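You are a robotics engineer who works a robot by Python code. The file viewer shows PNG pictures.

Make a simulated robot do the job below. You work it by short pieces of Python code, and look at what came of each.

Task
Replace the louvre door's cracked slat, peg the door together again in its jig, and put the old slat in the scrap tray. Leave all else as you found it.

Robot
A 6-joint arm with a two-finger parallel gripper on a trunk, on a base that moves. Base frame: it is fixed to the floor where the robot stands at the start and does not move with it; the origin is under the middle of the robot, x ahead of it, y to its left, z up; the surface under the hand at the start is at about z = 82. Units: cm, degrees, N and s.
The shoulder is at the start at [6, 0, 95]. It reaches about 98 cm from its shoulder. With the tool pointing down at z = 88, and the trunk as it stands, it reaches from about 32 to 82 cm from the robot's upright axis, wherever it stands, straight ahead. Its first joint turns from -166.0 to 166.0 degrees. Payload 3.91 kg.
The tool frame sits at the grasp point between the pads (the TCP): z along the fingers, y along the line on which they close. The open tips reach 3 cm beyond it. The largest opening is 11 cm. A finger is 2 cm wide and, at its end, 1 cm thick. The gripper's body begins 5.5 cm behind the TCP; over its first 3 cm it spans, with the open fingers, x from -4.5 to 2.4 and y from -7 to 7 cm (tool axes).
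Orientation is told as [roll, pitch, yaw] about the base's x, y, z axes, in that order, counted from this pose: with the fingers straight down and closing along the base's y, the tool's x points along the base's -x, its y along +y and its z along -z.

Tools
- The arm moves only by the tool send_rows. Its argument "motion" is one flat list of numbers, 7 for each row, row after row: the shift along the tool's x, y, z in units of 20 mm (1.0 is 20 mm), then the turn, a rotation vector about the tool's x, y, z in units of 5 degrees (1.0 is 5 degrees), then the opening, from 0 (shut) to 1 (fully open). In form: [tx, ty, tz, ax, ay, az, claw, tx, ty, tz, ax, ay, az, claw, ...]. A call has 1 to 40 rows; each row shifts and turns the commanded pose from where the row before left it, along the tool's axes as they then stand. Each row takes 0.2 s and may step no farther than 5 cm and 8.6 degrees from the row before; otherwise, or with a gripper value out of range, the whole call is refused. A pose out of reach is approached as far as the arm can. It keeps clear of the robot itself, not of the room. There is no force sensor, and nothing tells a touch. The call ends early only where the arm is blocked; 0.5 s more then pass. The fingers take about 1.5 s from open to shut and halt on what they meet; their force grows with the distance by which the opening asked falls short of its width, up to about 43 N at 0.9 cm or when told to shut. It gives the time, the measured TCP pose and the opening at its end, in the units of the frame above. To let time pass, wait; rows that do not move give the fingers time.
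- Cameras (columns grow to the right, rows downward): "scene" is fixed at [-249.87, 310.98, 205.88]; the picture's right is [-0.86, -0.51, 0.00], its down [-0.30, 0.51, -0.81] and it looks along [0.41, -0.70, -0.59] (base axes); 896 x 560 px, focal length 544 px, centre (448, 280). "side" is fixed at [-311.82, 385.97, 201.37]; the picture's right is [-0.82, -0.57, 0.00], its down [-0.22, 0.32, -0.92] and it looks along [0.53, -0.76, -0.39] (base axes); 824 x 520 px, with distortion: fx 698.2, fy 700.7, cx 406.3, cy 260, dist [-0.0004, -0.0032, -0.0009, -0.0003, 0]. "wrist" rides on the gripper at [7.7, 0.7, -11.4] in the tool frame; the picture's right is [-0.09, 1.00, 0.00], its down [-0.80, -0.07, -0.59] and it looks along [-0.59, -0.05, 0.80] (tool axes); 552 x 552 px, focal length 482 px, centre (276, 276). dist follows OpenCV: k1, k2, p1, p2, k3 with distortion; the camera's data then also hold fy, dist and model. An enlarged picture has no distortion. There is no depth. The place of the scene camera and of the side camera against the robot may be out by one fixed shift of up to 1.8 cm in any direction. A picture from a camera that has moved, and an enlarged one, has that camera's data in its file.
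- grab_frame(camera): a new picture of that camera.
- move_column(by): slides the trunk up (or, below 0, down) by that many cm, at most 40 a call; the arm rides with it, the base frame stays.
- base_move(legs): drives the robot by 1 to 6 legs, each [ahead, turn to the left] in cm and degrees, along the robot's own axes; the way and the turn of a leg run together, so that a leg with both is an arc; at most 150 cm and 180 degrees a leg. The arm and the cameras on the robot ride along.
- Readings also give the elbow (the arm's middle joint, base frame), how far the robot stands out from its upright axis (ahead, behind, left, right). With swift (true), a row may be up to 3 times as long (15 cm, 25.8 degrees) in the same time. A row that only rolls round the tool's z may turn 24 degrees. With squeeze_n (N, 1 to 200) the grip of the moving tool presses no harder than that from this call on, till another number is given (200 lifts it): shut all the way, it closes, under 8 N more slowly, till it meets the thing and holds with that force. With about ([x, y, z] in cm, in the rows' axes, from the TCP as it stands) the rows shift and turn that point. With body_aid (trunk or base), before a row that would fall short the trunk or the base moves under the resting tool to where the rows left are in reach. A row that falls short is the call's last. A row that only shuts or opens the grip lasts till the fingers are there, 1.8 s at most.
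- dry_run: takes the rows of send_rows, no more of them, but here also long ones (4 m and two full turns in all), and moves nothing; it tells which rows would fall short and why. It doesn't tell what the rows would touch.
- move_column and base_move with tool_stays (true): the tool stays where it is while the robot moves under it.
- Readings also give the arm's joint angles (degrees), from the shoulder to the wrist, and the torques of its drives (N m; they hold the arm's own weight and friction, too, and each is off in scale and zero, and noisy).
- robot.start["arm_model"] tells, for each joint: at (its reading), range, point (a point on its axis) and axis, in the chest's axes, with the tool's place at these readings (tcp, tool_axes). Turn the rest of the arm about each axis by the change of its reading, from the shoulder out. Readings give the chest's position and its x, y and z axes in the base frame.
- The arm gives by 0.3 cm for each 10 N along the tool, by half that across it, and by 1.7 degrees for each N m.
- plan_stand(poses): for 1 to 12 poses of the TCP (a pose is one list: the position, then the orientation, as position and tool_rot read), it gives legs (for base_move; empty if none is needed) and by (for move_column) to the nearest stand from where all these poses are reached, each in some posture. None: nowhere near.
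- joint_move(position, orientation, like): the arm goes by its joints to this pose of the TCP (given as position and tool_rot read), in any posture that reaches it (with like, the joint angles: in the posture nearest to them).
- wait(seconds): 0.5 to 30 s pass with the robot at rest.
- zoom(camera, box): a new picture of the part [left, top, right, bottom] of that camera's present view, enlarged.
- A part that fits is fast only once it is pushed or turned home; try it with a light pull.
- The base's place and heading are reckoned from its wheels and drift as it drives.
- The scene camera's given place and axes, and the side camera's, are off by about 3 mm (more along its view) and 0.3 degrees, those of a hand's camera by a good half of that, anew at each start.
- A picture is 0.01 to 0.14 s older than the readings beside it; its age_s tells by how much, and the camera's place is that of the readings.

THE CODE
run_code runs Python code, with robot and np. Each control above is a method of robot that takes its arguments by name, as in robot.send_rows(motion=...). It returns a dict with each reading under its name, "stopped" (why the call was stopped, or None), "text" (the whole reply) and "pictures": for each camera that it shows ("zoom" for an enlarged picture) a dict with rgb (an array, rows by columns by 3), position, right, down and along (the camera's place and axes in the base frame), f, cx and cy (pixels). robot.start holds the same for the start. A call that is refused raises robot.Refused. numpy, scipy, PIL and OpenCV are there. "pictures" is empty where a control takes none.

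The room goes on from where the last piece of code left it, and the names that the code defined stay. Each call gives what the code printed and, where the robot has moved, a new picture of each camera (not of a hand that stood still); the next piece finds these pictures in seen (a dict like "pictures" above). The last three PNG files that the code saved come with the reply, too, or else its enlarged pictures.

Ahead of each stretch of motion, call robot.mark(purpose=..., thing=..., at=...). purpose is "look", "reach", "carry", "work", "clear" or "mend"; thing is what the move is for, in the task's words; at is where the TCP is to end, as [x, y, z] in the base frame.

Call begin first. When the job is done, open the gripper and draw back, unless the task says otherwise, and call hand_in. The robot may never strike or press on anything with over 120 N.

Request:
begin()

```text
The code runs in /workdir/runs/start0.
t: 0.0
position: [48.25, -11.39, 97.72]
tool_rot: [0.0, 0.0, -0.1]
width: 10.98
joint angles: [15.2, 9.1, 0.0, 111.8, 0.0, 59.1, -15.2]
joint torques: [1.22, -10.96, 0.01, -5.67, 0.24, 0.07, 0.01]
elbow: [15.88, -2.59, 133.92]
trunk travel left (down, up): [-37.5, 23.5]
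robot x, y, heading: [-0.37, 0.08, -0.0]
stands out: [53.4, 26.0, 26.3, 26.3]
chest position: [0.02, -0.07, 94.9]
chest axes: [[1.0, 0.0, -0.0001], [0.0, 1.0, 0.0], [0.0001, 0.0, 1.0]]
at 0 s; pictures: scene, wrist, side
```

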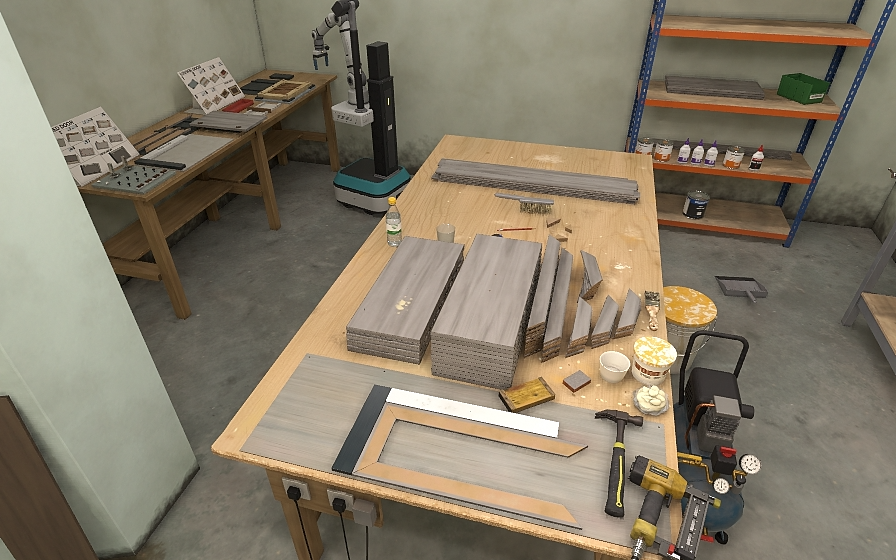

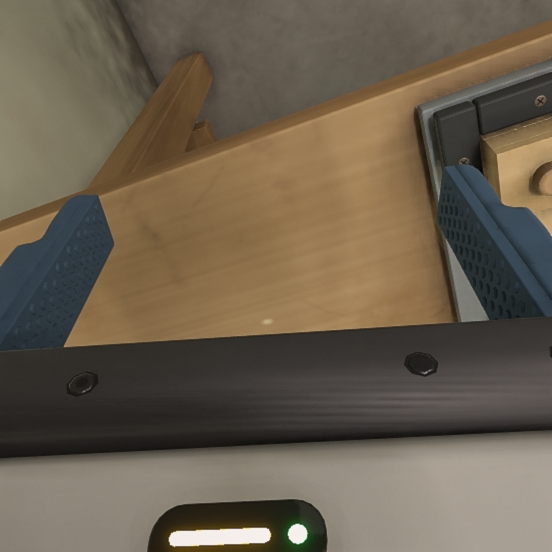

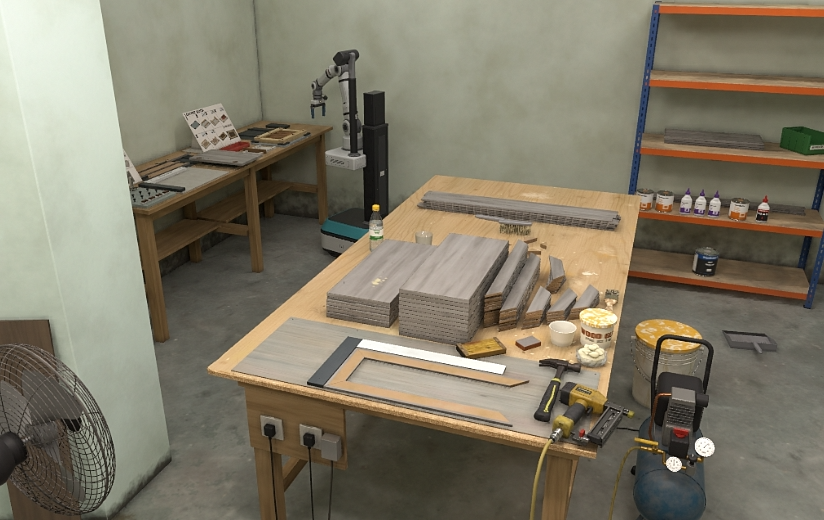

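```python
from PIL import Image
import cv2
print(robot.start.keys())
print(robot.start['arm_model'])
def save(p,name):
    Image.fromarray(np.asarray(p['rgb']).astype(np.uint8)).save(name)
z=robot.zoom(camera='scene',box=[170,40,350,152]); save(z['pictures']['zoom'],'a.png')
print({k:v for k,v in z['pictures']['zoom'].items() if k!='rgb'}, z['pictures']['zoom']['rgb'].shape)
z=robot.zoom(camera='side',box=[170,85,345,195]); save(z['pictures']['zoom'],'b.png')
z=robot.zoom(camera='scene',box=[40,90,240,215]); save(z['pictures']['zoom'],'c.png')
```

```text
dict_keys(['stopped', 'text', 't', 'position', 'tool_rot', 'width', 'joint angles', 'joint torques', 'elbow', 'trunk travel left (down, up)', 'robot x, y, heading', 'stands out', 'chest position', 'chest axes', 'pictures', 'arm_model'])
{'at': [15.17, 9.13, 0.0, 111.77, 0.0, 59.11, -15.17], 'range': [[-164.0, 164.0], [-84.0, 118.0], [0.0, 0.0], [2.0, 147.0], [-164.0, 164.0], [-115.0, 115.0], [-172.0, 172.0]], 'point': [[5.99, 0.0, -15.98], [5.99, 0.0, 0.02], [7.83, -0.5, 11.86], [15.71, -2.64, 38.91], [27.39, -5.8, 36.08], [48.23, -11.45, 23.16], [48.23, -11.45, 16.16]], 'axis': [[0.0001, 0.0, -1.0], [0.2616, 0.9652, 0.0], [0.0, 0.0, 0.0], [0.2616, 0.9652, 0.0], [0.8283, -0.2245, -0.5133], [0.2616, 0.9652, 0.0], [0.0001, 0.0, -1.0]], 'slides': [False, False, False, False, False, False, False], 'tcp': [48.23, -11.45, 2.66], 'tool_axes': [[-1.0, -0.0001, -0.0001], [-0.0001, 1.0, 0.0], [0.0001, 0.0, -1.0]]}
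{'position': array([-249.87,  310.98,  205.88]), 'right': array([-0.862, -0.507,  0.   ]), 'down': array([-0.2971,  0.5051, -0.8103]), 'along': array([ 0.4108, -0.6984, -0.586 ]), 'f': 2706.9, 'cx': 1383.8, 'cy': 1195.9, 'age_s': 0.111} (560, 896, 3)
at 0 s; pictures: a.png, b.png, c.png
```

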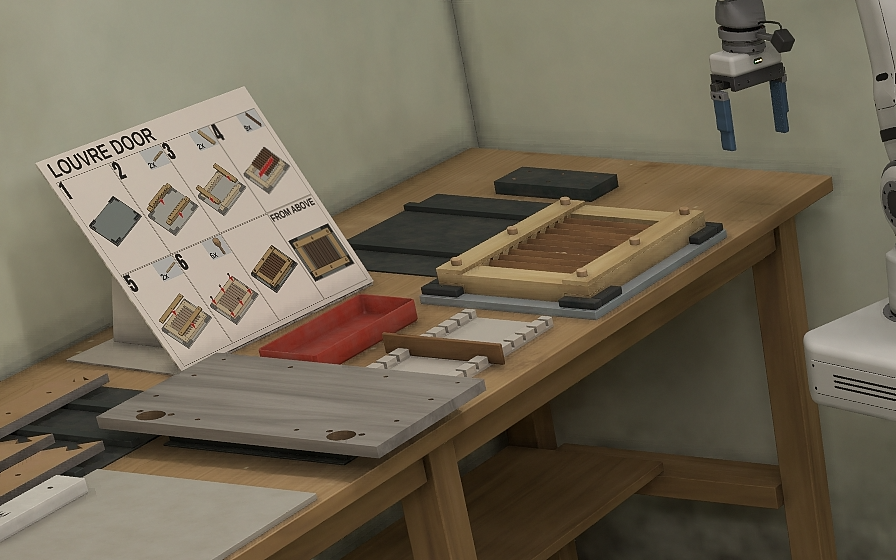

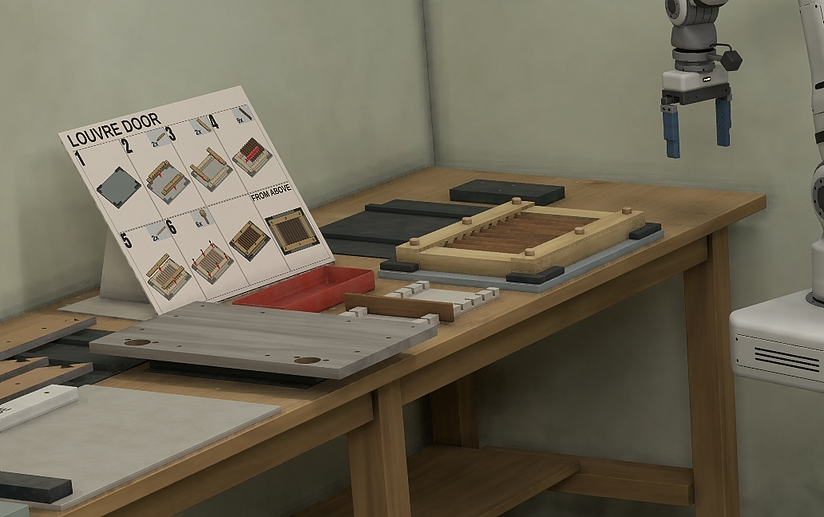

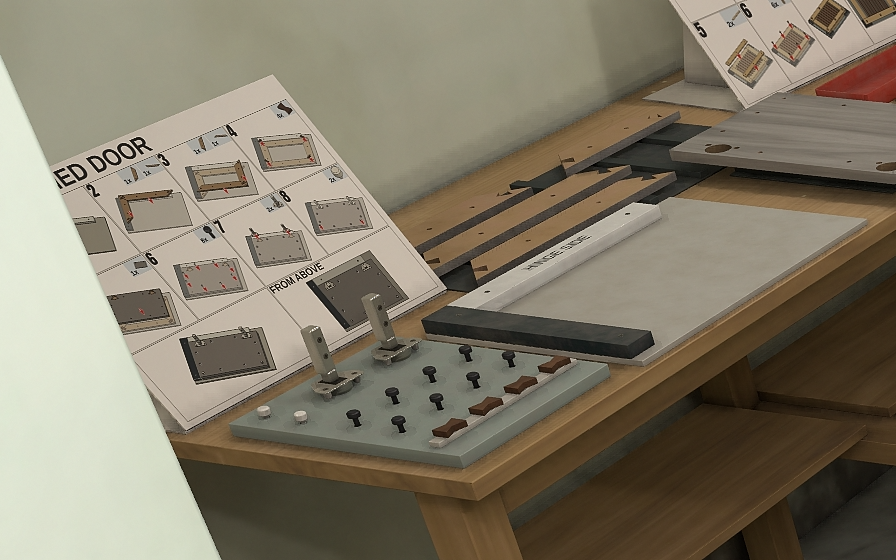

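```python
def zoomsave(cam,box,name,scale=1):
    z=robot.zoom(camera=cam,box=box); p=z['pictures']['zoom']
    im=Image.fromarray(np.asarray(p['rgb']).astype(np.uint8))
    if scale!=1: im=im.resize((int(im.width*scale),int(im.height*scale)),Image.LANCZOS)
    im.save(name); return p
p1=zoomsave('scene',[172,55,252,117],'a.png',1.6)
p2=zoomsave('scene',[235,68,325,124],'b.png',1.6)
p3=zoomsave('side',[178,100,250,155],'c.png',1.6)
for p in (p1,p2,p3): print({k:v for k,v in p.items() if k!='rgb'},p['rgb'].shape)
```

```text
{'position': array([-249.87,  310.98,  205.88]), 'right': array([-0.862, -0.507,  0.   ]), 'down': array([-0.2971,  0.5051, -0.8103]), 'along': array([ 0.4108, -0.6984, -0.586 ]), 'f': 4911.7, 'cx': 2579.6, 'cy': 2032.3, 'age_s': 0.111} (560, 896, 3)
{'position': array([-249.87,  310.98,  205.88]), 'right': array([-0.862, -0.507,  0.   ]), 'down': array([-0.2971,  0.5051, -0.8103]), 'along': array([ 0.4108, -0.6984, -0.586 ]), 'f': 5413.8, 'cx': 2120.5, 'cy': 2111.8, 'age_s': 0.111} (560, 896, 3)
{'position': array([-311.82,  385.97,  201.37]), 'right': array([-0.8184, -0.5746,  0.    ]), 'down': array([-0.2214,  0.3153, -0.9228]), 'along': array([ 0.5302, -0.7552, -0.3853]), 'f': 6590.2, 'cx': 2225.9, 'cy': 1503.5, 'age_s': 0.09} (517, 824, 3)
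at 0 s; pictures: a.png, b.png, c.png
```

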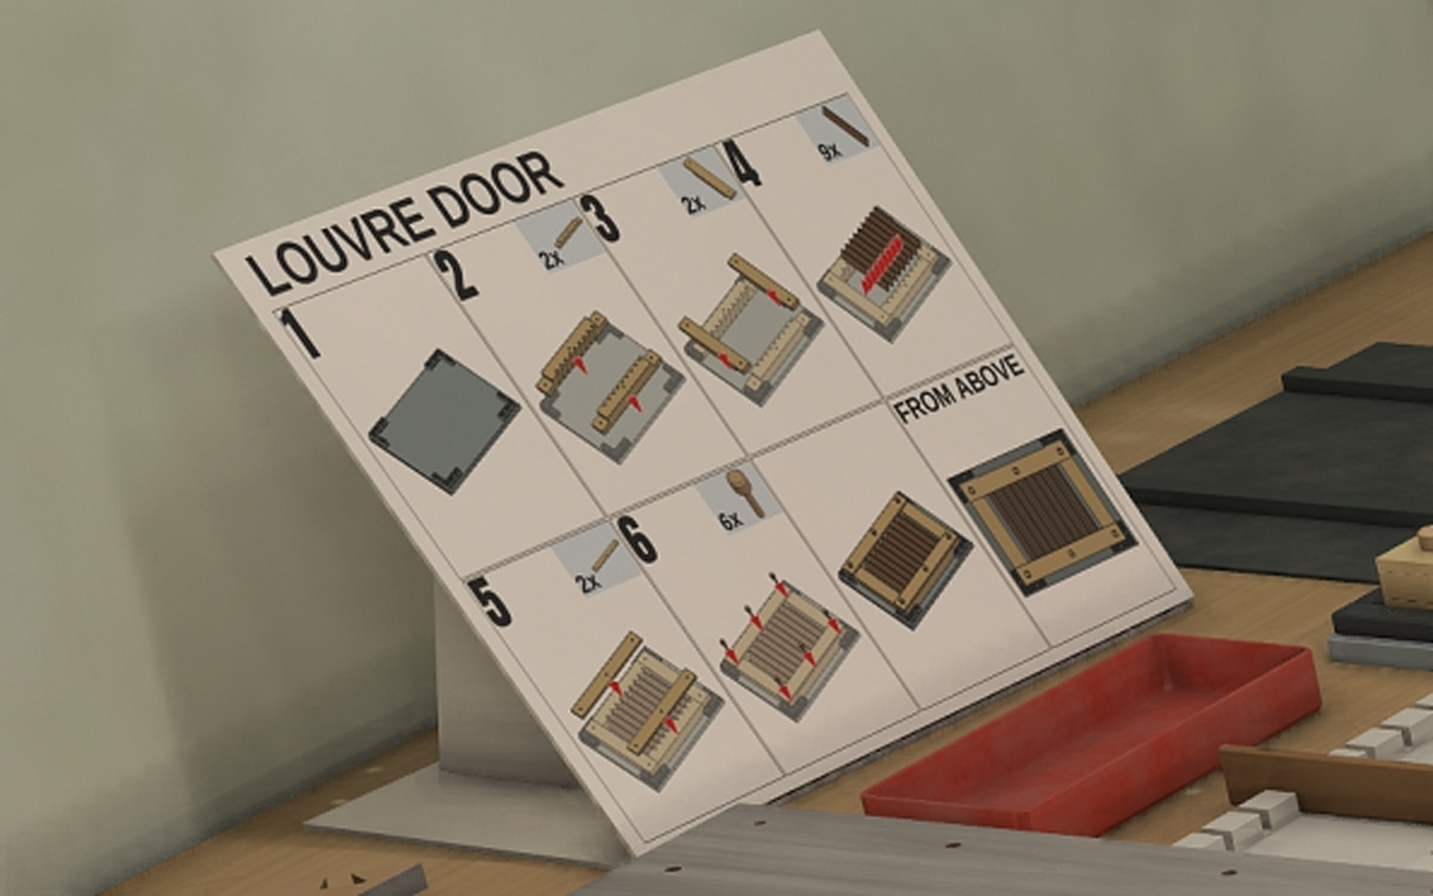

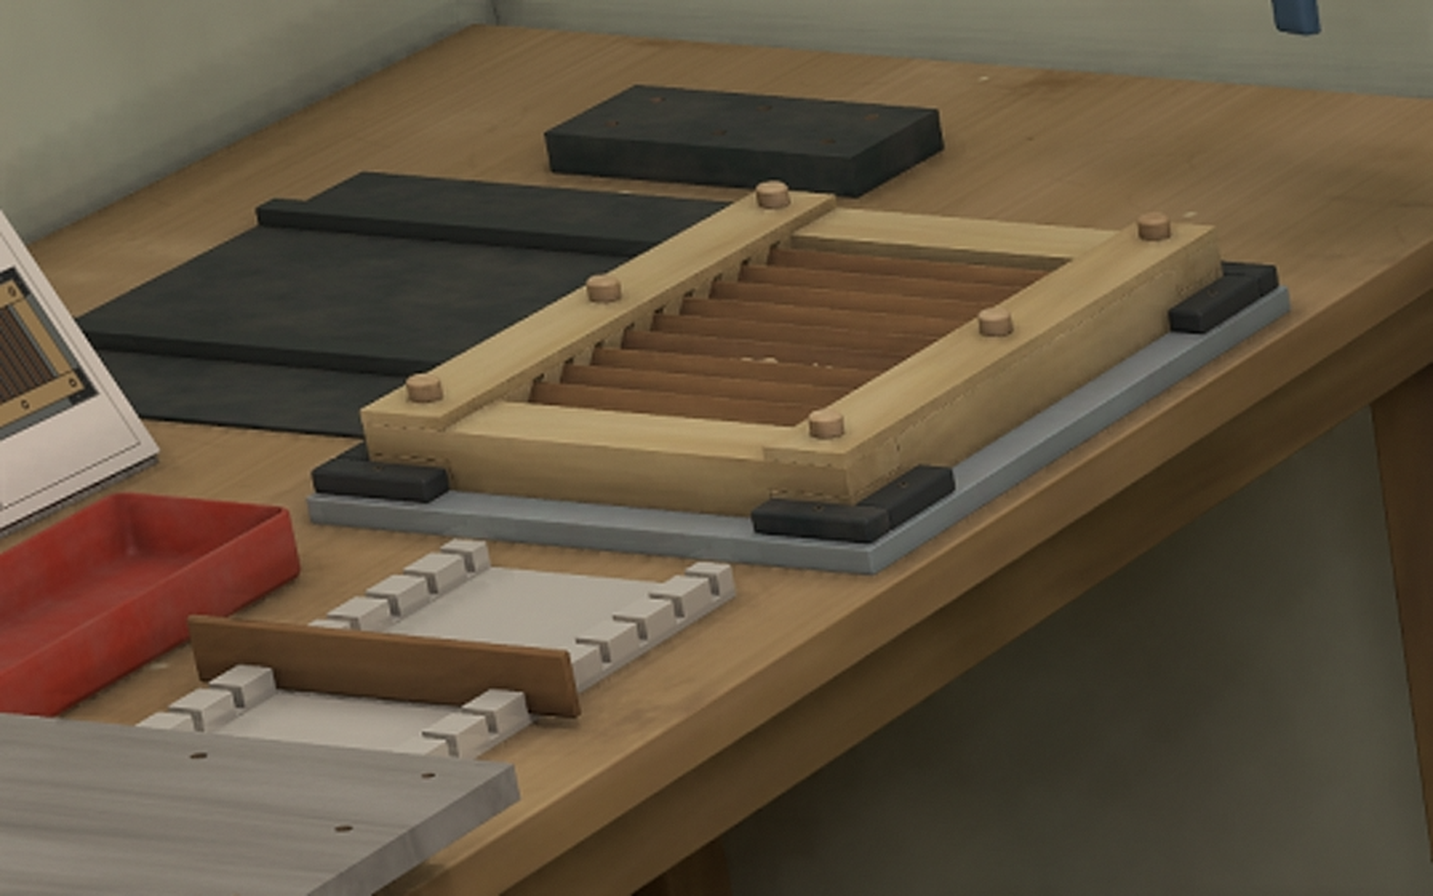

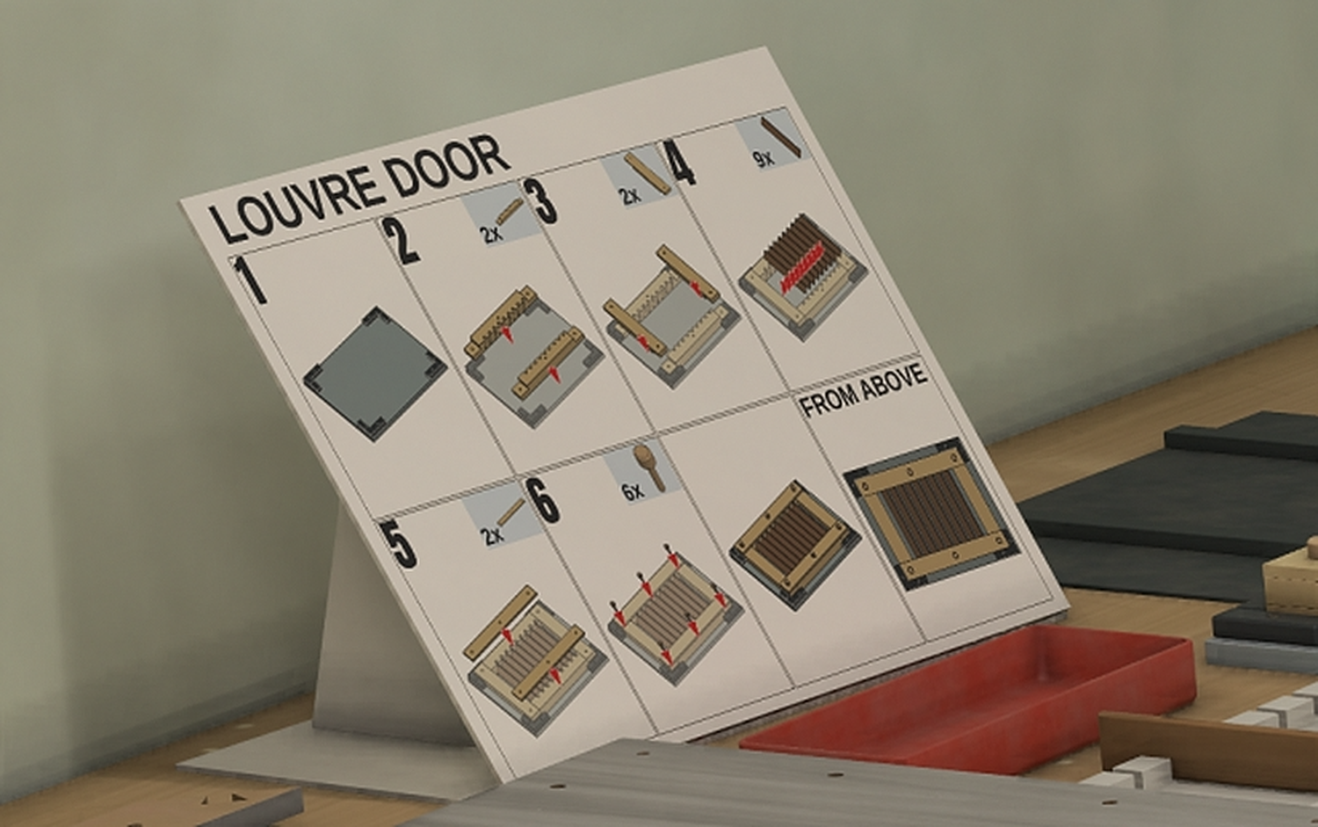

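```python
def ray(p,u,v):
    d=np.array(p['along'])+np.array(p['right'])*(u-p['cx'])/p['f']+np.array(p['down'])*(v-p['cy'])/p['f']
    return np.array(p['position'],float), d/np.linalg.norm(d)
def onz(p,u,v,z):
    o,d=ray(p,u,v); return o+d*(z-o[2])/d[2]
def proj(p,X):
    X=np.asarray(X,float)-np.array(p['position'])
    w=X@np.array(p['along'])
    return np.stack([p['cx']+p['f']*(X@np.array(p['right']))/w, p['cy']+p['f']*(X@np.array(p['down']))/w],-1)
def tri(obs):
    A=np.zeros((3,3));b=np.zeros(3)
    for p,u,v in obs:
        o,d=ray(p,u,v);M=np.eye(3)-np.outer(d,d);A+=M;b+=M@o
    X=np.linalg.solve(A,b)
    return X,[np.round(proj(p,X)-[u,v],1) for p,u,v in obs]
s=1.6
for n,(u,v,z) in dict(jigA=(873,572,82),jigB=(310,521,82),jigC=(1290,310,82),pegNL=(827,415,87.5),pegNM=(995,314,87.5),pegNR=(1153,219,87.5),pegFL=(423,380,87.5),pegFM=(603,281,87.5),pegFR=(772,186,87.5),blk1=(853,196,82),blk2=(943,150,82),blk3=(548,171,82),
   slat1=(578,716,82.5),slat2=(197,680,82.5),tray=(298,575,82),mat1=(361,173,83),mat2=(85,320,83)).items():
    print(n,np.round(onz(p2,u/s,v/s,z),1))
print(robot.start['pictures']['wrist'].keys())
print({k:v for k,v in robot.start['pictures']['wrist'].items() if k!='rgb'})
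p4=zoomsave('side',[235,110,325,166],'a.png',1.7)
p5=zoomsave('scene',[195,90,285,146],'b.png',1.6)
p6=zoomsave('wrist',[368,30,552,214],'c.png',1.5)
```

```text
jigA [40.4 37.3 82. ]
jigB [67.2 44.8 82. ]
jigC [50.7 -1.6 82. ]
pegNL [44.5 34.5 87.5]
pegNM [48.6 19.6 87.5]
pegNR [52.6  4.6 87.5]
pegFL [63.7 39.9 87.5]
pegFM [67.7 24.9 87.5]
pegFR [72.   9.7 87.5]
blk1 [82.2 -5.  82. ]
blk2 [ 84.  -13.3  82. ]
blk3 [98.4 -0.5 82. ]
slat1 [36.6 58.7 82.5]
slat2 [54.  63.6 82.5]
tray [62.  50.5 82. ]
mat1 [103.4   6.9  83. ]
mat2 [96.4 31.  83. ]
dict_keys(['position', 'right', 'down', 'along', 'f', 'cx', 'cy', 'age_s', 'rgb'])
{'position': array([ 40.6 , -10.67, 108.92]), 'right': array([ 8.740e-02,  9.961e-01, -4.000e-04]), 'down': array([ 0.8008, -0.07  ,  0.5948]), 'along': array([ 0.5925, -0.0523, -0.8038]), 'f': 481.6, 'cx': 276.0, 'cy': 276.0, 'age_s': 0.037}
at 0 s; pictures: a.png, b.png, c.png
```

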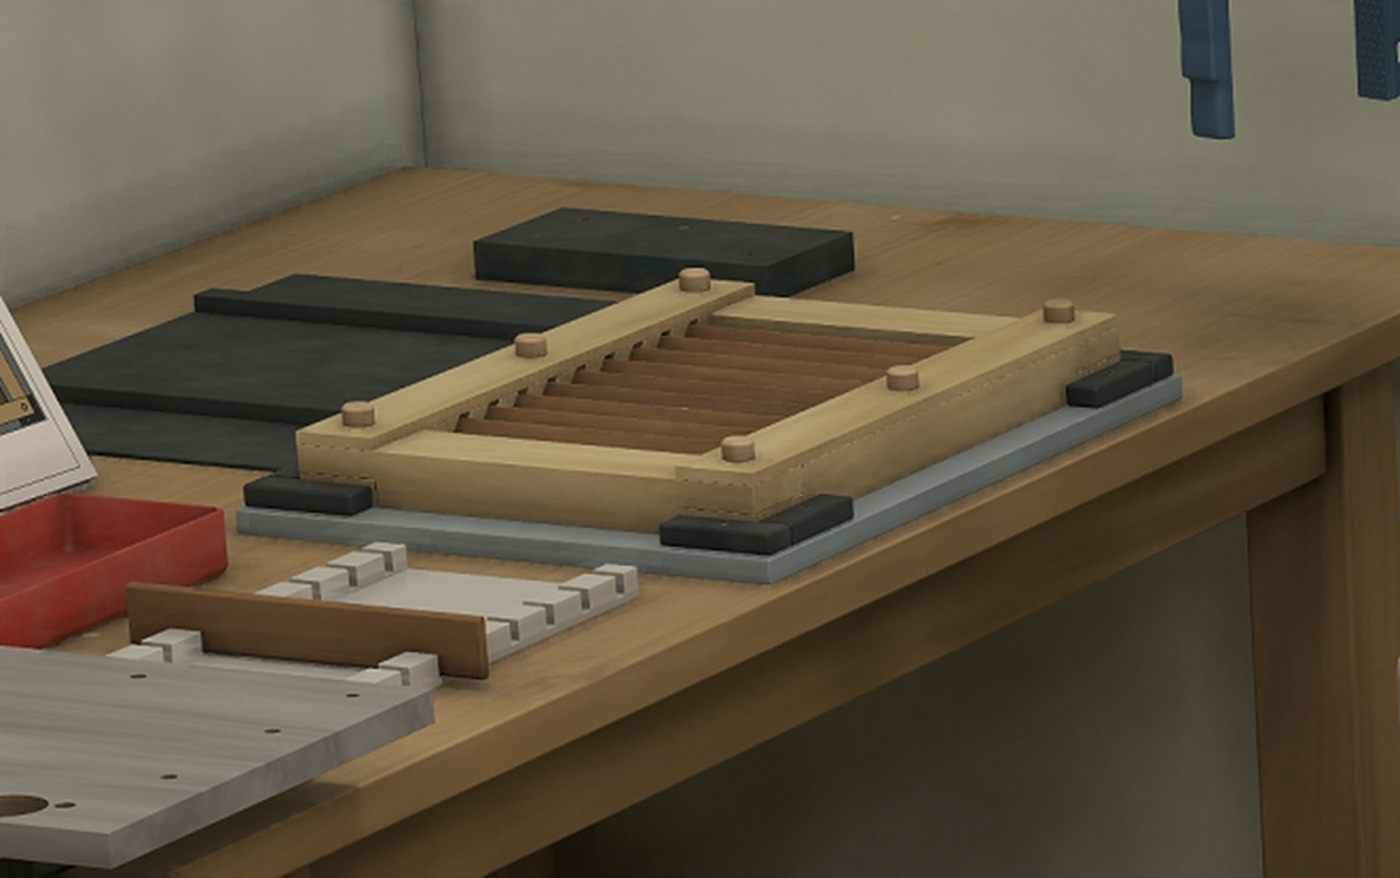

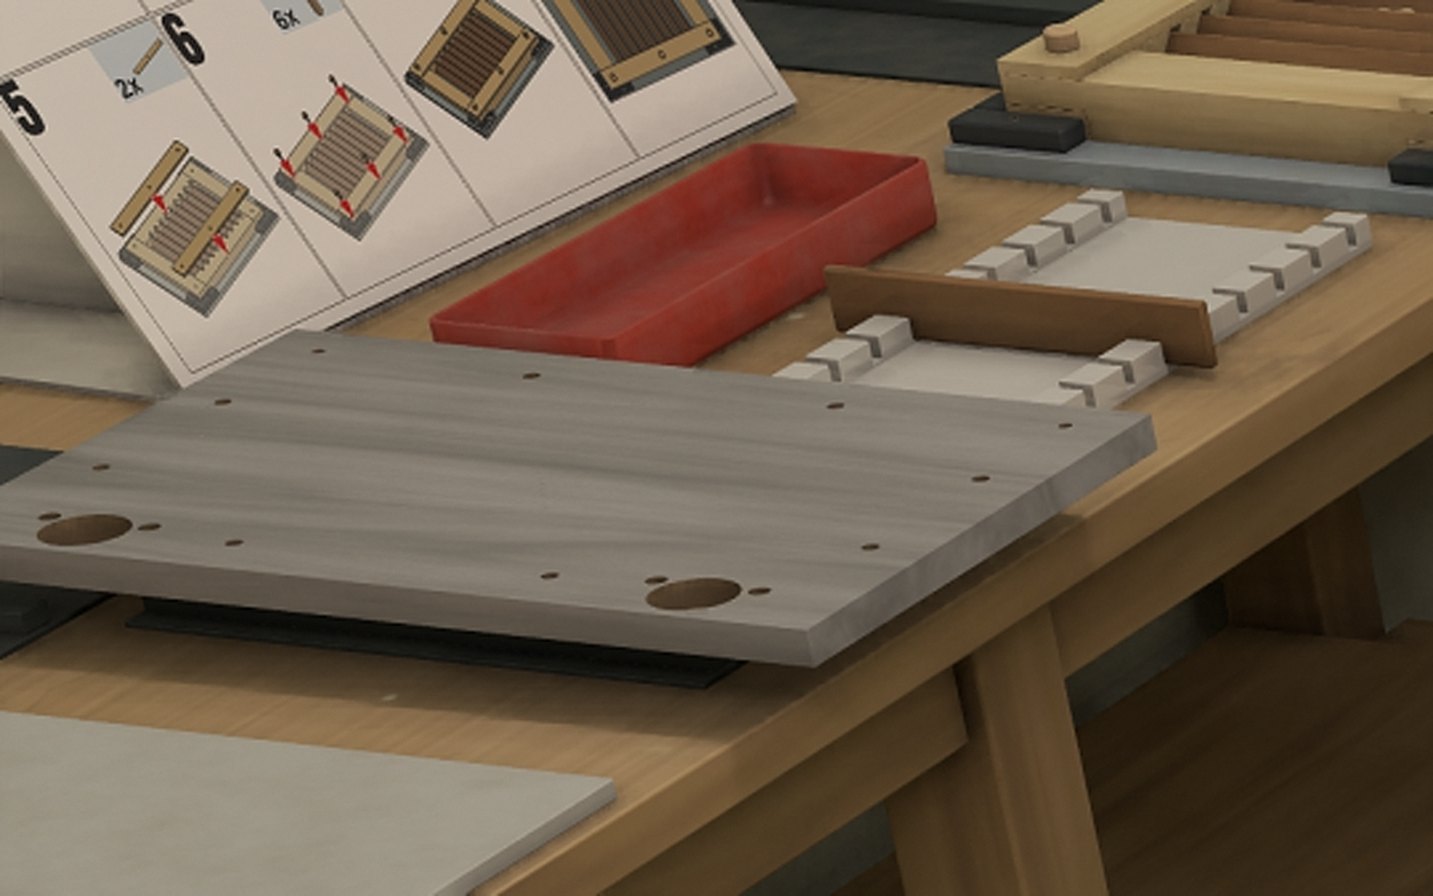

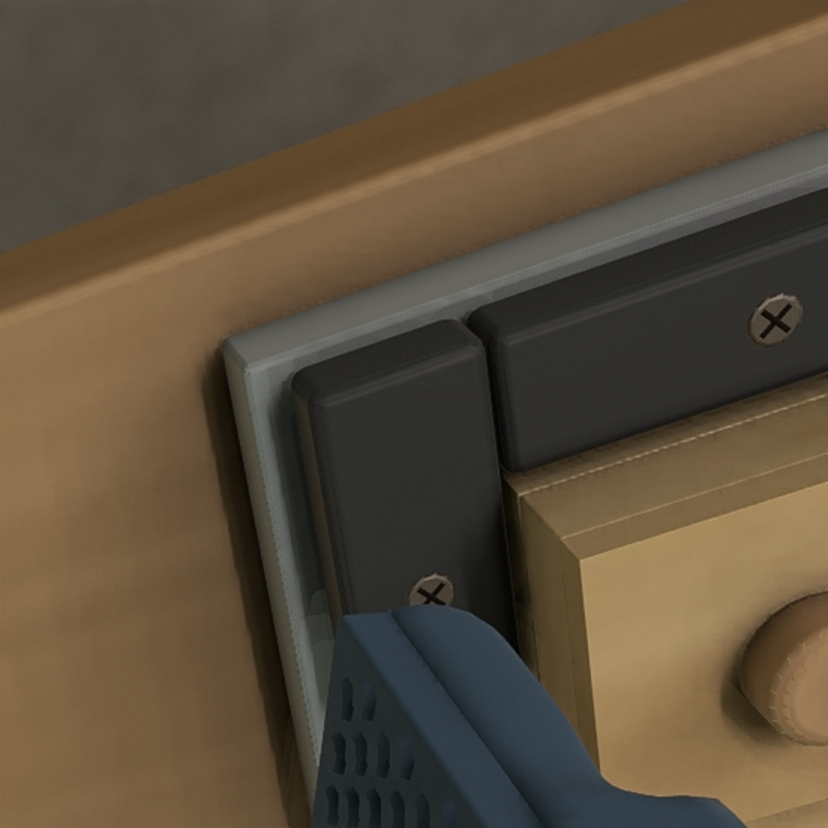

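```python
p7=zoomsave('scene',[230,60,470,230],'a.png',1.6)
p8=zoomsave('side',[230,60,470,270],'b.png',1.6)
w0=robot.start['pictures']['wrist']
print('wrist jig corner', onz(p6,228/1.5,345/1.5,83.0), 'strip corner', onz(p6,580/1.5,557/1.5,86.5), onz(p6,580/1.5,557/1.5,87))
print('edge', onz(w0,0,232,82),onz(w0,276,133,82),onz(w0,550,33,82))
print('scene strip corner', onz(p2,1214/1.6,226/1.6,86.5),onz(p2,1214/1.6,226/1.6,87))
print(tri([(p6,580/1.5,557/1.5),(p2,1214/1.6,226/1.6)]))
print(tri([(p6,580/1.5,557/1.5),(p4,1116/1.7,314/1.7)]))
print(tri([(p6,226/1.5,343/1.5),(p2,1289/1.6,290/1.6)]))
th=np.radians(15); A=np.array([np.cos(th),np.sin(th),0]); B=np.array([-np.sin(th),np.cos(th),0])
def ab(X): return np.array([X@A,X@B,X[2]])
for u,v in [(657,100),(765,108),(870,117),(613,123),(720,132),(827,141)]:
    print('hole',np.round(ab(onz(p2,u/s,v/s,84)),1))
for n,(u,v,z) in dict(pegNL=(827,415,87.5),pegNM=(995,314,87.5),pegNR=(1153,219,87.5),pegFL=(423,380,87.5),pegFM=(603,281,87.5),pegFR=(772,186,87.5),slat1=(578,716,82.5),slat2=(197,680,82.5),mat1=(361,173,82.3),mat2=(85,320,83.3),mat3=(258,207,83.3),mat4=(120,417,82),edge=(1100,500,82)).items():
    print(n,np.round(ab(onz(p2,u/s,v/s,z)),1))
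for n,(u,v,z) in dict(t1=(928,157,84.7),t2=(752,143,84.7),t3=(431,319,84.7),t4=(615,340,84.7),sh1=(795,103,82),sh2=(185,388,82)).items():
    print(n,np.round(ab(onz(p5,u/s,v/s,z)),1))
```

```text
wrist jig corner [49.21743267 -3.8280407  83.        ] strip corner [50.68008524 -0.75379017 86.5       ] [50.45528406 -0.97493669 87.        ]
edge [ 55.32432319 -30.02296616  82.        ] [ 50.3398708  -11.53533704  82.        ] [46.40671556  2.73308162 82.        ]
scene strip corner [51.90533653  1.4280104  86.5       ] [50.641409    2.72450893 87.        ]
(array([51.92200824,  0.26815043, 85.72640775]), [array([30.8, 46.3]), array([11.4,  6.5])])
(array([50.80939809, -0.77798004, 87.90275289]), [array([30.1, 43.4]), array([8.8, 5.4])])
(array([50.42027859, -2.91259684, 82.24915241]), [array([35.8, 49.7]), array([14.3,  5.4])])
hole [ 92.1 -32.3  84. ]
hole [ 86.1 -32.5  84. ]
hole [ 80.2 -32.4  84. ]
hole [ 92.1 -28.   84. ]
hole [ 86.1 -28.   84. ]
hole [ 80.2 -28.   84. ]
pegNL [51.9 21.8 87.5]
pegNM [52.   6.3 87.5]
pegNR [52.  -9.2 87.5]
pegFL [71.9 22.1 87.5]
pegFM [71.9  6.5 87.5]
pegFR [72.  -9.2 87.5]
slat1 [50.5 47.2 82.5]
slat2 [68.6 47.5 82.5]
mat1 [103.1 -22.2  82.3]
mat2 [100.5   5.9  83.3]
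mat3 [102.7 -12.6  83.3]
mat4 [93.2 14.9 82. ]
edge [43.8 13.8 82. ]
t1 [73.2 31.9 84.7]
t2 [81.8 32.2 84.7]
t3 [81.6 56.5 84.7]
t4 [72.6 56.7 84.7]
sh1 [88.5 19.2 82. ]
sh2 [91.8 60.  82. ]
at 0 s; pictures: a.png, b.png
```

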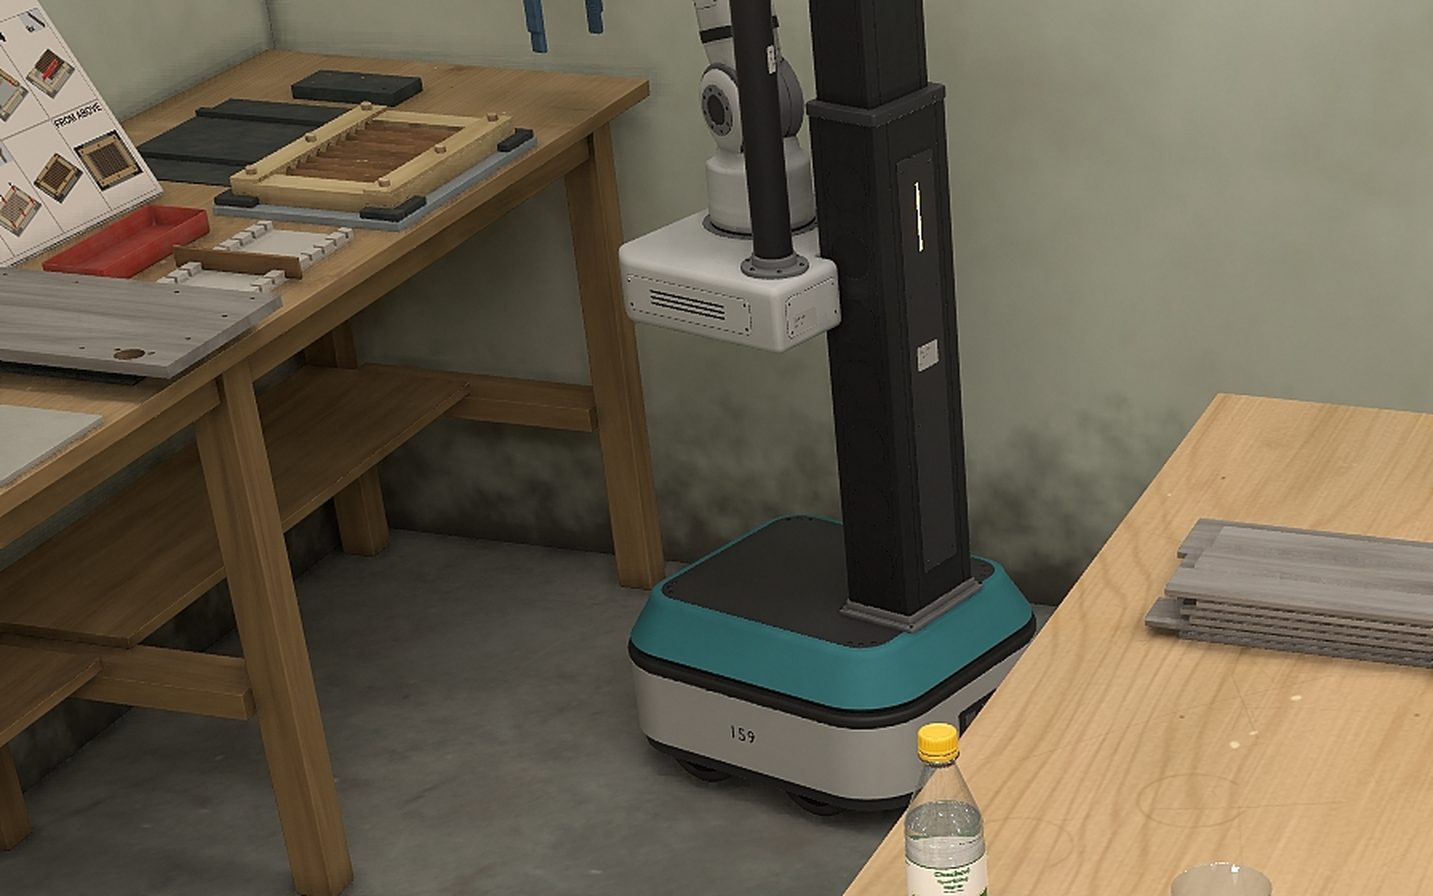

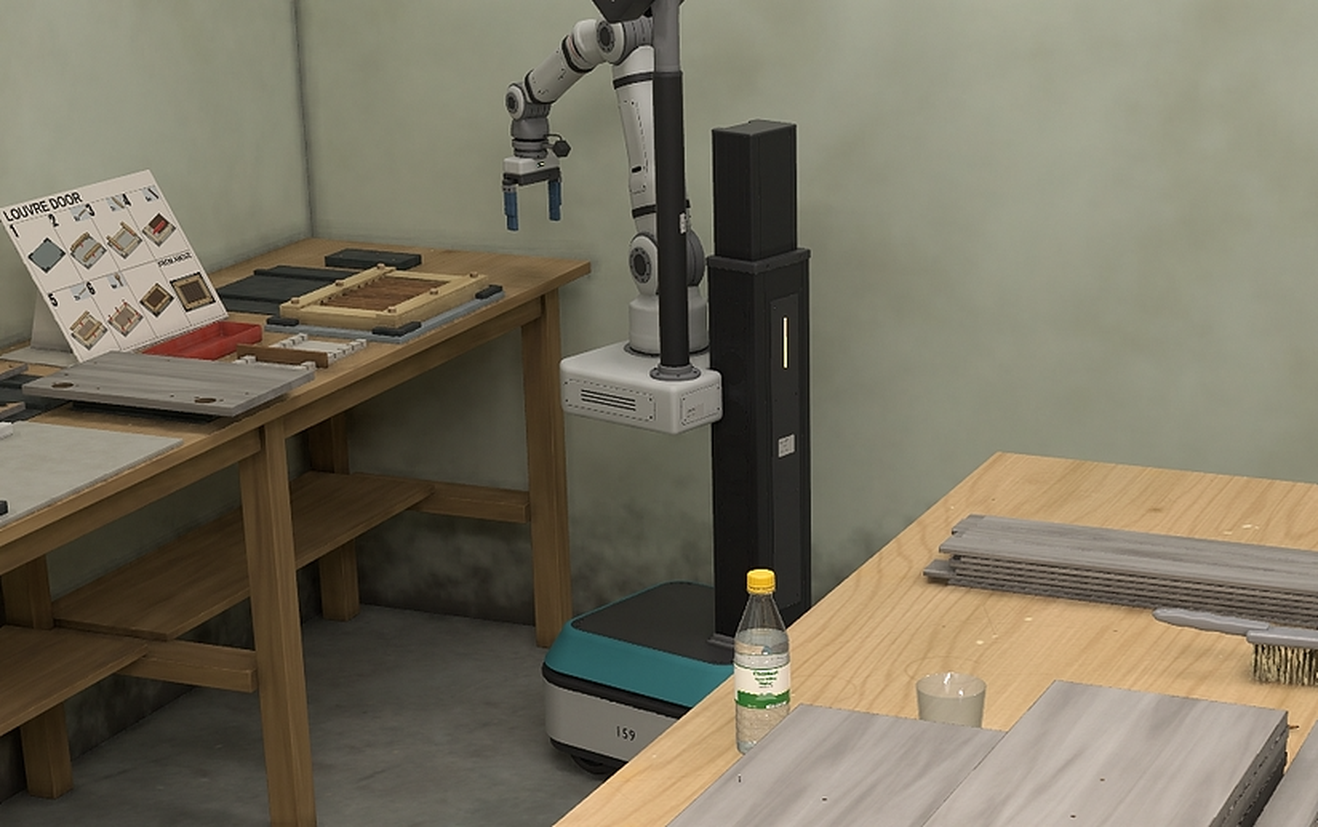

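```python
print('leg R', ab(onz(p7,620/1.6,586/1.6,0)), ab(onz(p7,655/1.6,588/1.6,0)))
print('leg M', ab(onz(p8,272/1.6,826/1.6,0)), ab(onz(p7,330/1.6,896/1.6,0)))
print('chest', tri([(p7,620/1.6,250/1.6),(p8,561/1.6,362/1.6)]), onz(p7,620/1.6,250/1.6,79))
print('shelf', [ab(onz(p7,468/1.6,385/1.6,z)).round(1) for z in (20,25,30,35)])
print('table corner', ab(onz(p7,650/1.6,80/1.6,82)))
def W(a,b,z): return A*a+B*b+np.array([0,0,z])
poses=[list(W(*q))+[0,0,15] for q in [(92,-33,88),(92,-33,95),(52,-10,89),(52,5,89),(52,21,89),(59.5,46,87),(77,43,88),(86,-4,86)]]
r=robot.plan_stand(poses=[[float(x) for x in p] for p in poses]); print(r['text'])
```

```text
leg R [ 59.43708291 -41.45090706   0.        ] [ 53.38106006 -42.2975626    0.        ]
leg M [62.86408203 55.83661521  0.        ] [54.14067921 63.6493667   0.        ]
chest (array([-2.61382888, 41.13183121, 87.64670105]), [array([2.8, 0.4]), array([-2.1, -0.3])]) [16.16336995 21.53914995 79.        ]
shelf [array([100.3, -71.7,  20. ]), array([ 93.2, -59.9,  25. ]), array([ 86.2, -48.2,  30. ]), array([ 79.2, -36.4,  35. ])]
table corner [ 46.94515027 -49.37928485  82.        ]
legs: [[0.0, 9.5], [45.62, 0.0], [0.0, 5.5]]
by: -20.0
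at 0 s; pictures: scene, wrist, side
```

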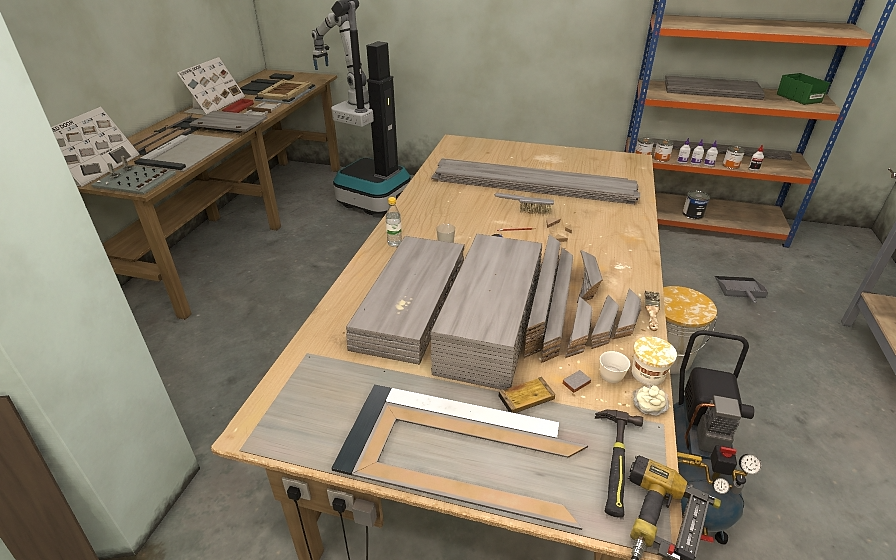

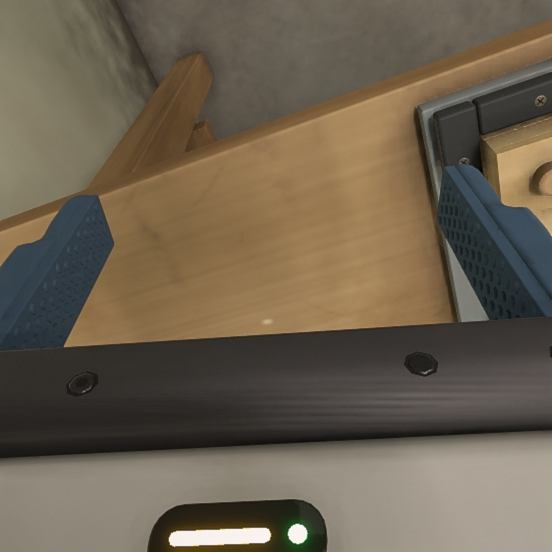

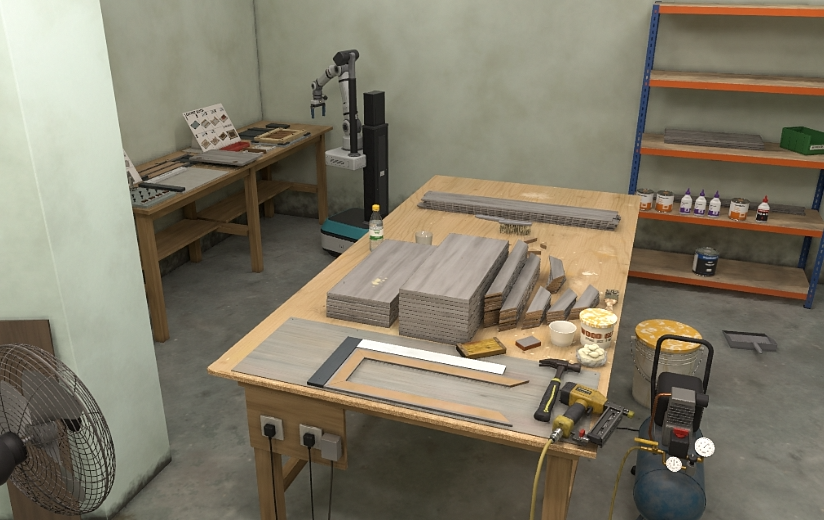

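```python
from scipy.spatial.transform import Rotation as Rot, Slerp
R0=np.diag([-1.,1,-1])
def Rof(rpy): return Rot.from_euler('xyz',rpy,degrees=True).as_matrix()@R0
def rpyof(R): return Rot.from_matrix(R@R0.T).as_euler('xyz',degrees=True)
def row(p0,Ra,p1,Rb,g):
    return list(Ra.T@(p1-p0)/2.0)+list(np.degrees(Rot.from_matrix(Ra.T@Rb).as_rotvec())/5.0)+[g]
P0=np.array(robot.start['position']);RR0=Rof(robot.start['tool_rot'])
def emu(stand,head,X,yaw):
    Rz=Rot.from_euler('z',-head,degrees=True).as_matrix()
    Xl=Rz@(X-np.array([stand[0],stand[1],0]))
    r=robot.dry_run(motion=[float(x) for x in row(P0,RR0,Xl,Rof([0,0,yaw-head]),1)])
    return Xl.round(1),r['text']
for q in [(92,-33,88),(92,-33,95),(52,-10,89),(51,-3,89),(52,5,89),(52,21,89),(59.5,46,87),(77,43,88),(86,-4,86)]:
    print(q,emu((19.1,2.1),12,W(*q),15))
```

```text
(92, -33, 88) (array([ 74.5, -26.2,  88. ]), 'every row is in reach')
(92, -33, 95) (array([ 74.5, -26.2,  95. ]), 'every row is in reach')
(52, -10, 89) (array([33.3, -5.3, 89. ]), 'every row is in reach')
(51, -3, 89) (array([32. ,  1.6, 89. ]), 'every row is in reach')
(52, 5, 89) (array([32.5,  9.6, 89. ]), 'every row is in reach')
(52, 21, 89) (array([31.7, 25.6, 89. ]), 'every row is in reach')
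(59.5, 46, 87) (array([37.9, 51. , 87. ]), 'every row is in reach')
(77, 43, 88) (array([55.5, 48.9, 88. ]), 'every row is in reach')
(86, -4, 86) (array([67. ,  2.4, 86. ]), 'every row is in reach')
at 0 s; pictures: scene, wrist, side
```

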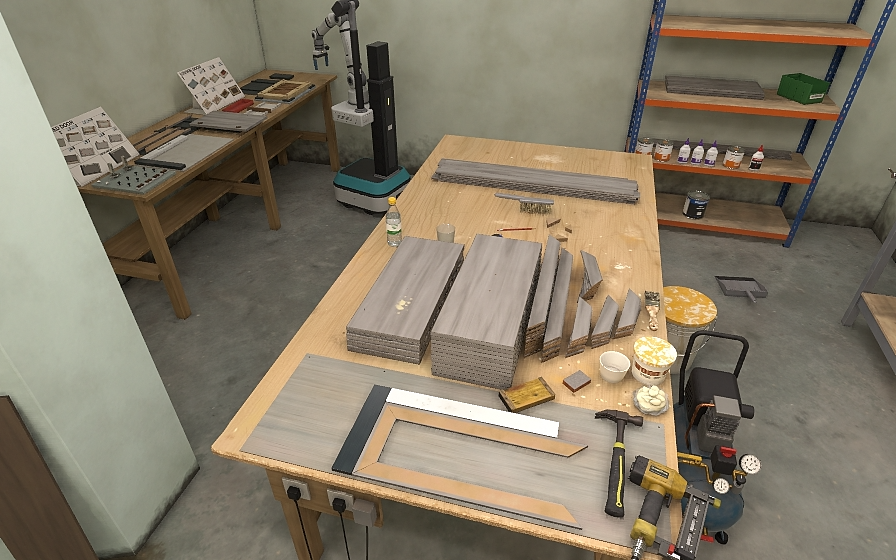

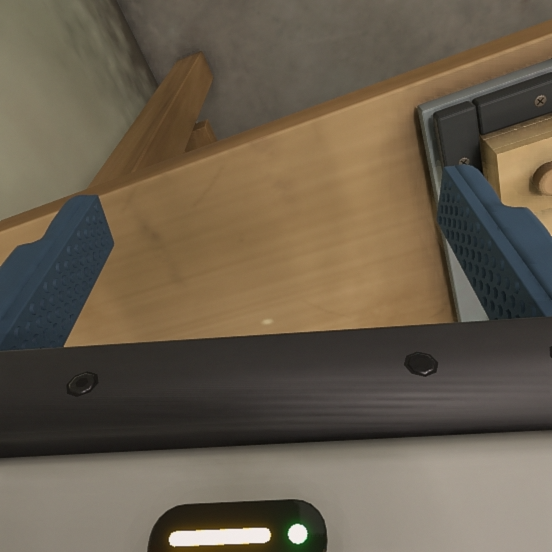

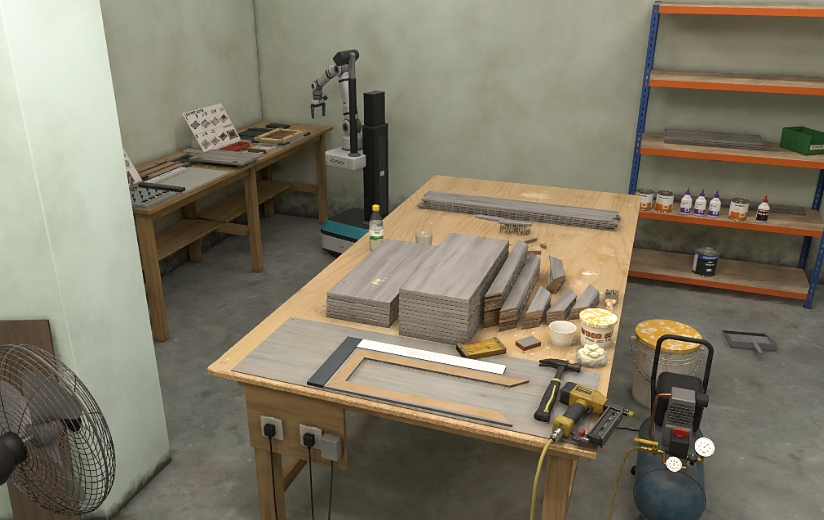

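```python
robot.mark(purpose='reach',thing='peg of the louvre door',at=[66,0,97.7])
r=robot.base_move(legs=[[18.7,11]])
print(r['text'])
```

```text
t: 2.3
position: [68.47, -0.38, 97.64]
tool_rot: [0.0, 0.0, 11.5]
width: 10.98
joint angles: [15.2, 9.2, 0.0, 111.7, 0.0, 59.1, -15.2]
joint torques: [1.29, -11.22, 0.0, -5.57, 0.26, 0.06, 0.0]
elbow: [35.15, 1.75, 133.78]
trunk travel left (down, up): [-37.5, 23.5]
robot x, y, heading: [18.79, 1.1, 11.5]
stands out: [53.4, 26.0, 26.3, 26.3]
chest position: [19.0, 1.38, 94.97]
chest axes: [[0.9799, 0.1996, 0.0001], [-0.1996, 0.9799, 0.0], [-0.0001, 0.0, 1.0]]
at 2 s; pictures: scene, wrist, side
```

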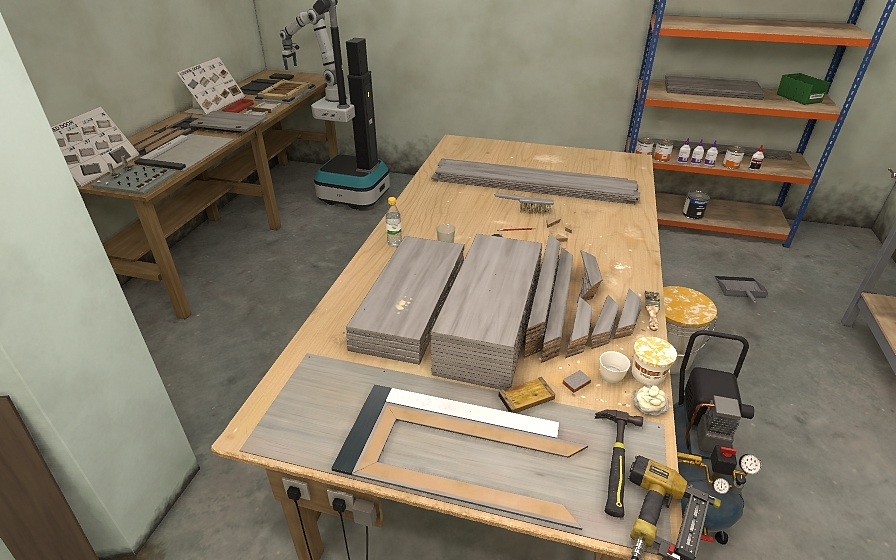

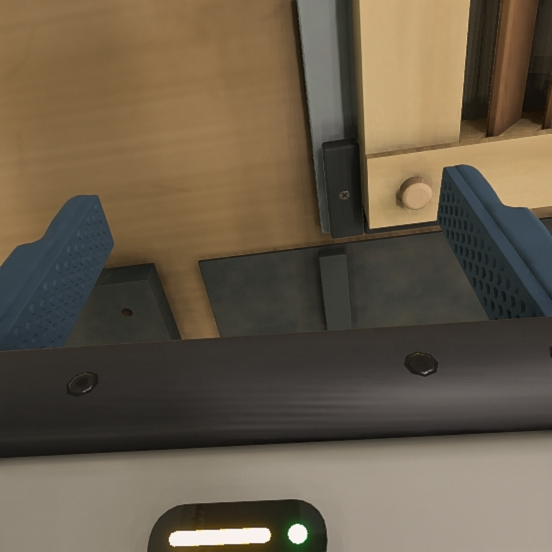

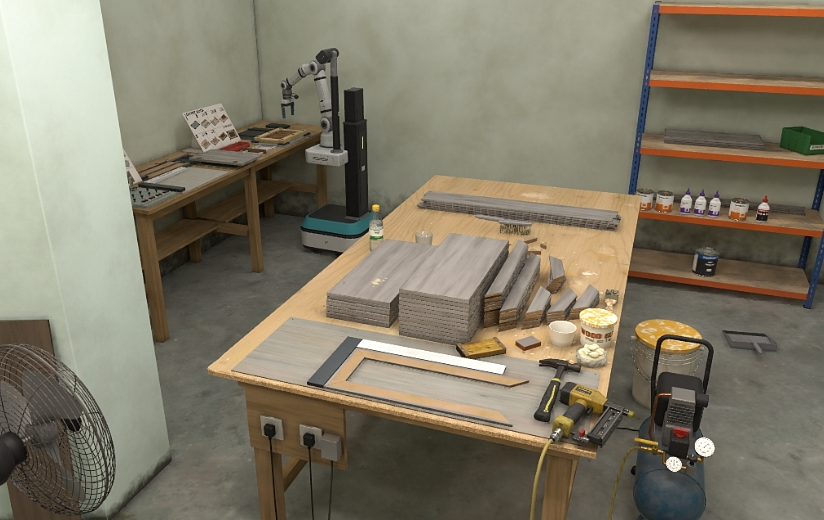

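```python
V={}
def snap(name,boxes=(),scale=1.5,full=True):
    r=robot.grab_frame(camera='wrist'); p=r['pictures']['wrist']; V[name]=p
    return p
def wz(name,box,fn=None,scale=1.5):
    z=robot.zoom(camera='wrist',box=[float(x) for x in box]); p=z['pictures']['zoom']; V[name]=p
    if fn:
        im=Image.fromarray(np.asarray(p['rgb']).astype(np.uint8))
        if scale!=1: im=im.resize((int(im.width*scale),int(im.height*scale)),Image.LANCZOS)
        im.save(fn)
    return p
g=robot.grab_frame(camera='wrist'); print(g['text'])
V['v1']=g['pictures']['wrist']
wz('v1a',[320,130,458,268],'a.png',2)
wz('v1b',[414,10,552,148],'b.png',2)
wz('v1c',[70,220,208,358],'c.png',2)
for k in ('v1','v1a','v1b','v1c'): print({kk:v for kk,v in V[k].items() if kk!='rgb'})
```

```text
taken
{'position': array([ 61.06,  -1.17, 108.98]), 'right': array([-1.116e-01,  9.937e-01,  2.000e-04]), 'down': array([0.7984, 0.0895, 0.5954]), 'along': array([ 0.5917,  0.0666, -0.8034]), 'f': 481.6, 'cx': 276.0, 'cy': 276.0, 'age_s': 0.045}
{'position': array([ 61.06,  -1.17, 108.98]), 'right': array([-1.116e-01,  9.937e-01,  2.000e-04]), 'down': array([0.7984, 0.0895, 0.5954]), 'along': array([ 0.5917,  0.0666, -0.8034]), 'f': 1926.3, 'cx': -176.0, 'cy': 584.0, 'age_s': 0.045}
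{'position': array([ 61.06,  -1.17, 108.98]), 'right': array([-1.116e-01,  9.937e-01,  2.000e-04]), 'down': array([0.7984, 0.0895, 0.5954]), 'along': array([ 0.5917,  0.0666, -0.8034]), 'f': 1926.3, 'cx': -552.0, 'cy': 1064.0, 'age_s': 0.045}
{'position': array([ 61.06,  -1.17, 108.98]), 'right': array([-1.116e-01,  9.937e-01,  2.000e-04]), 'down': array([0.7984, 0.0895, 0.5954]), 'along': array([ 0.5917,  0.0666, -0.8034]), 'f': 1926.3, 'cx': 824.0, 'cy': 224.0, 'age_s': 0.045}
at 2 s; pictures: a.png, b.png, c.png
```

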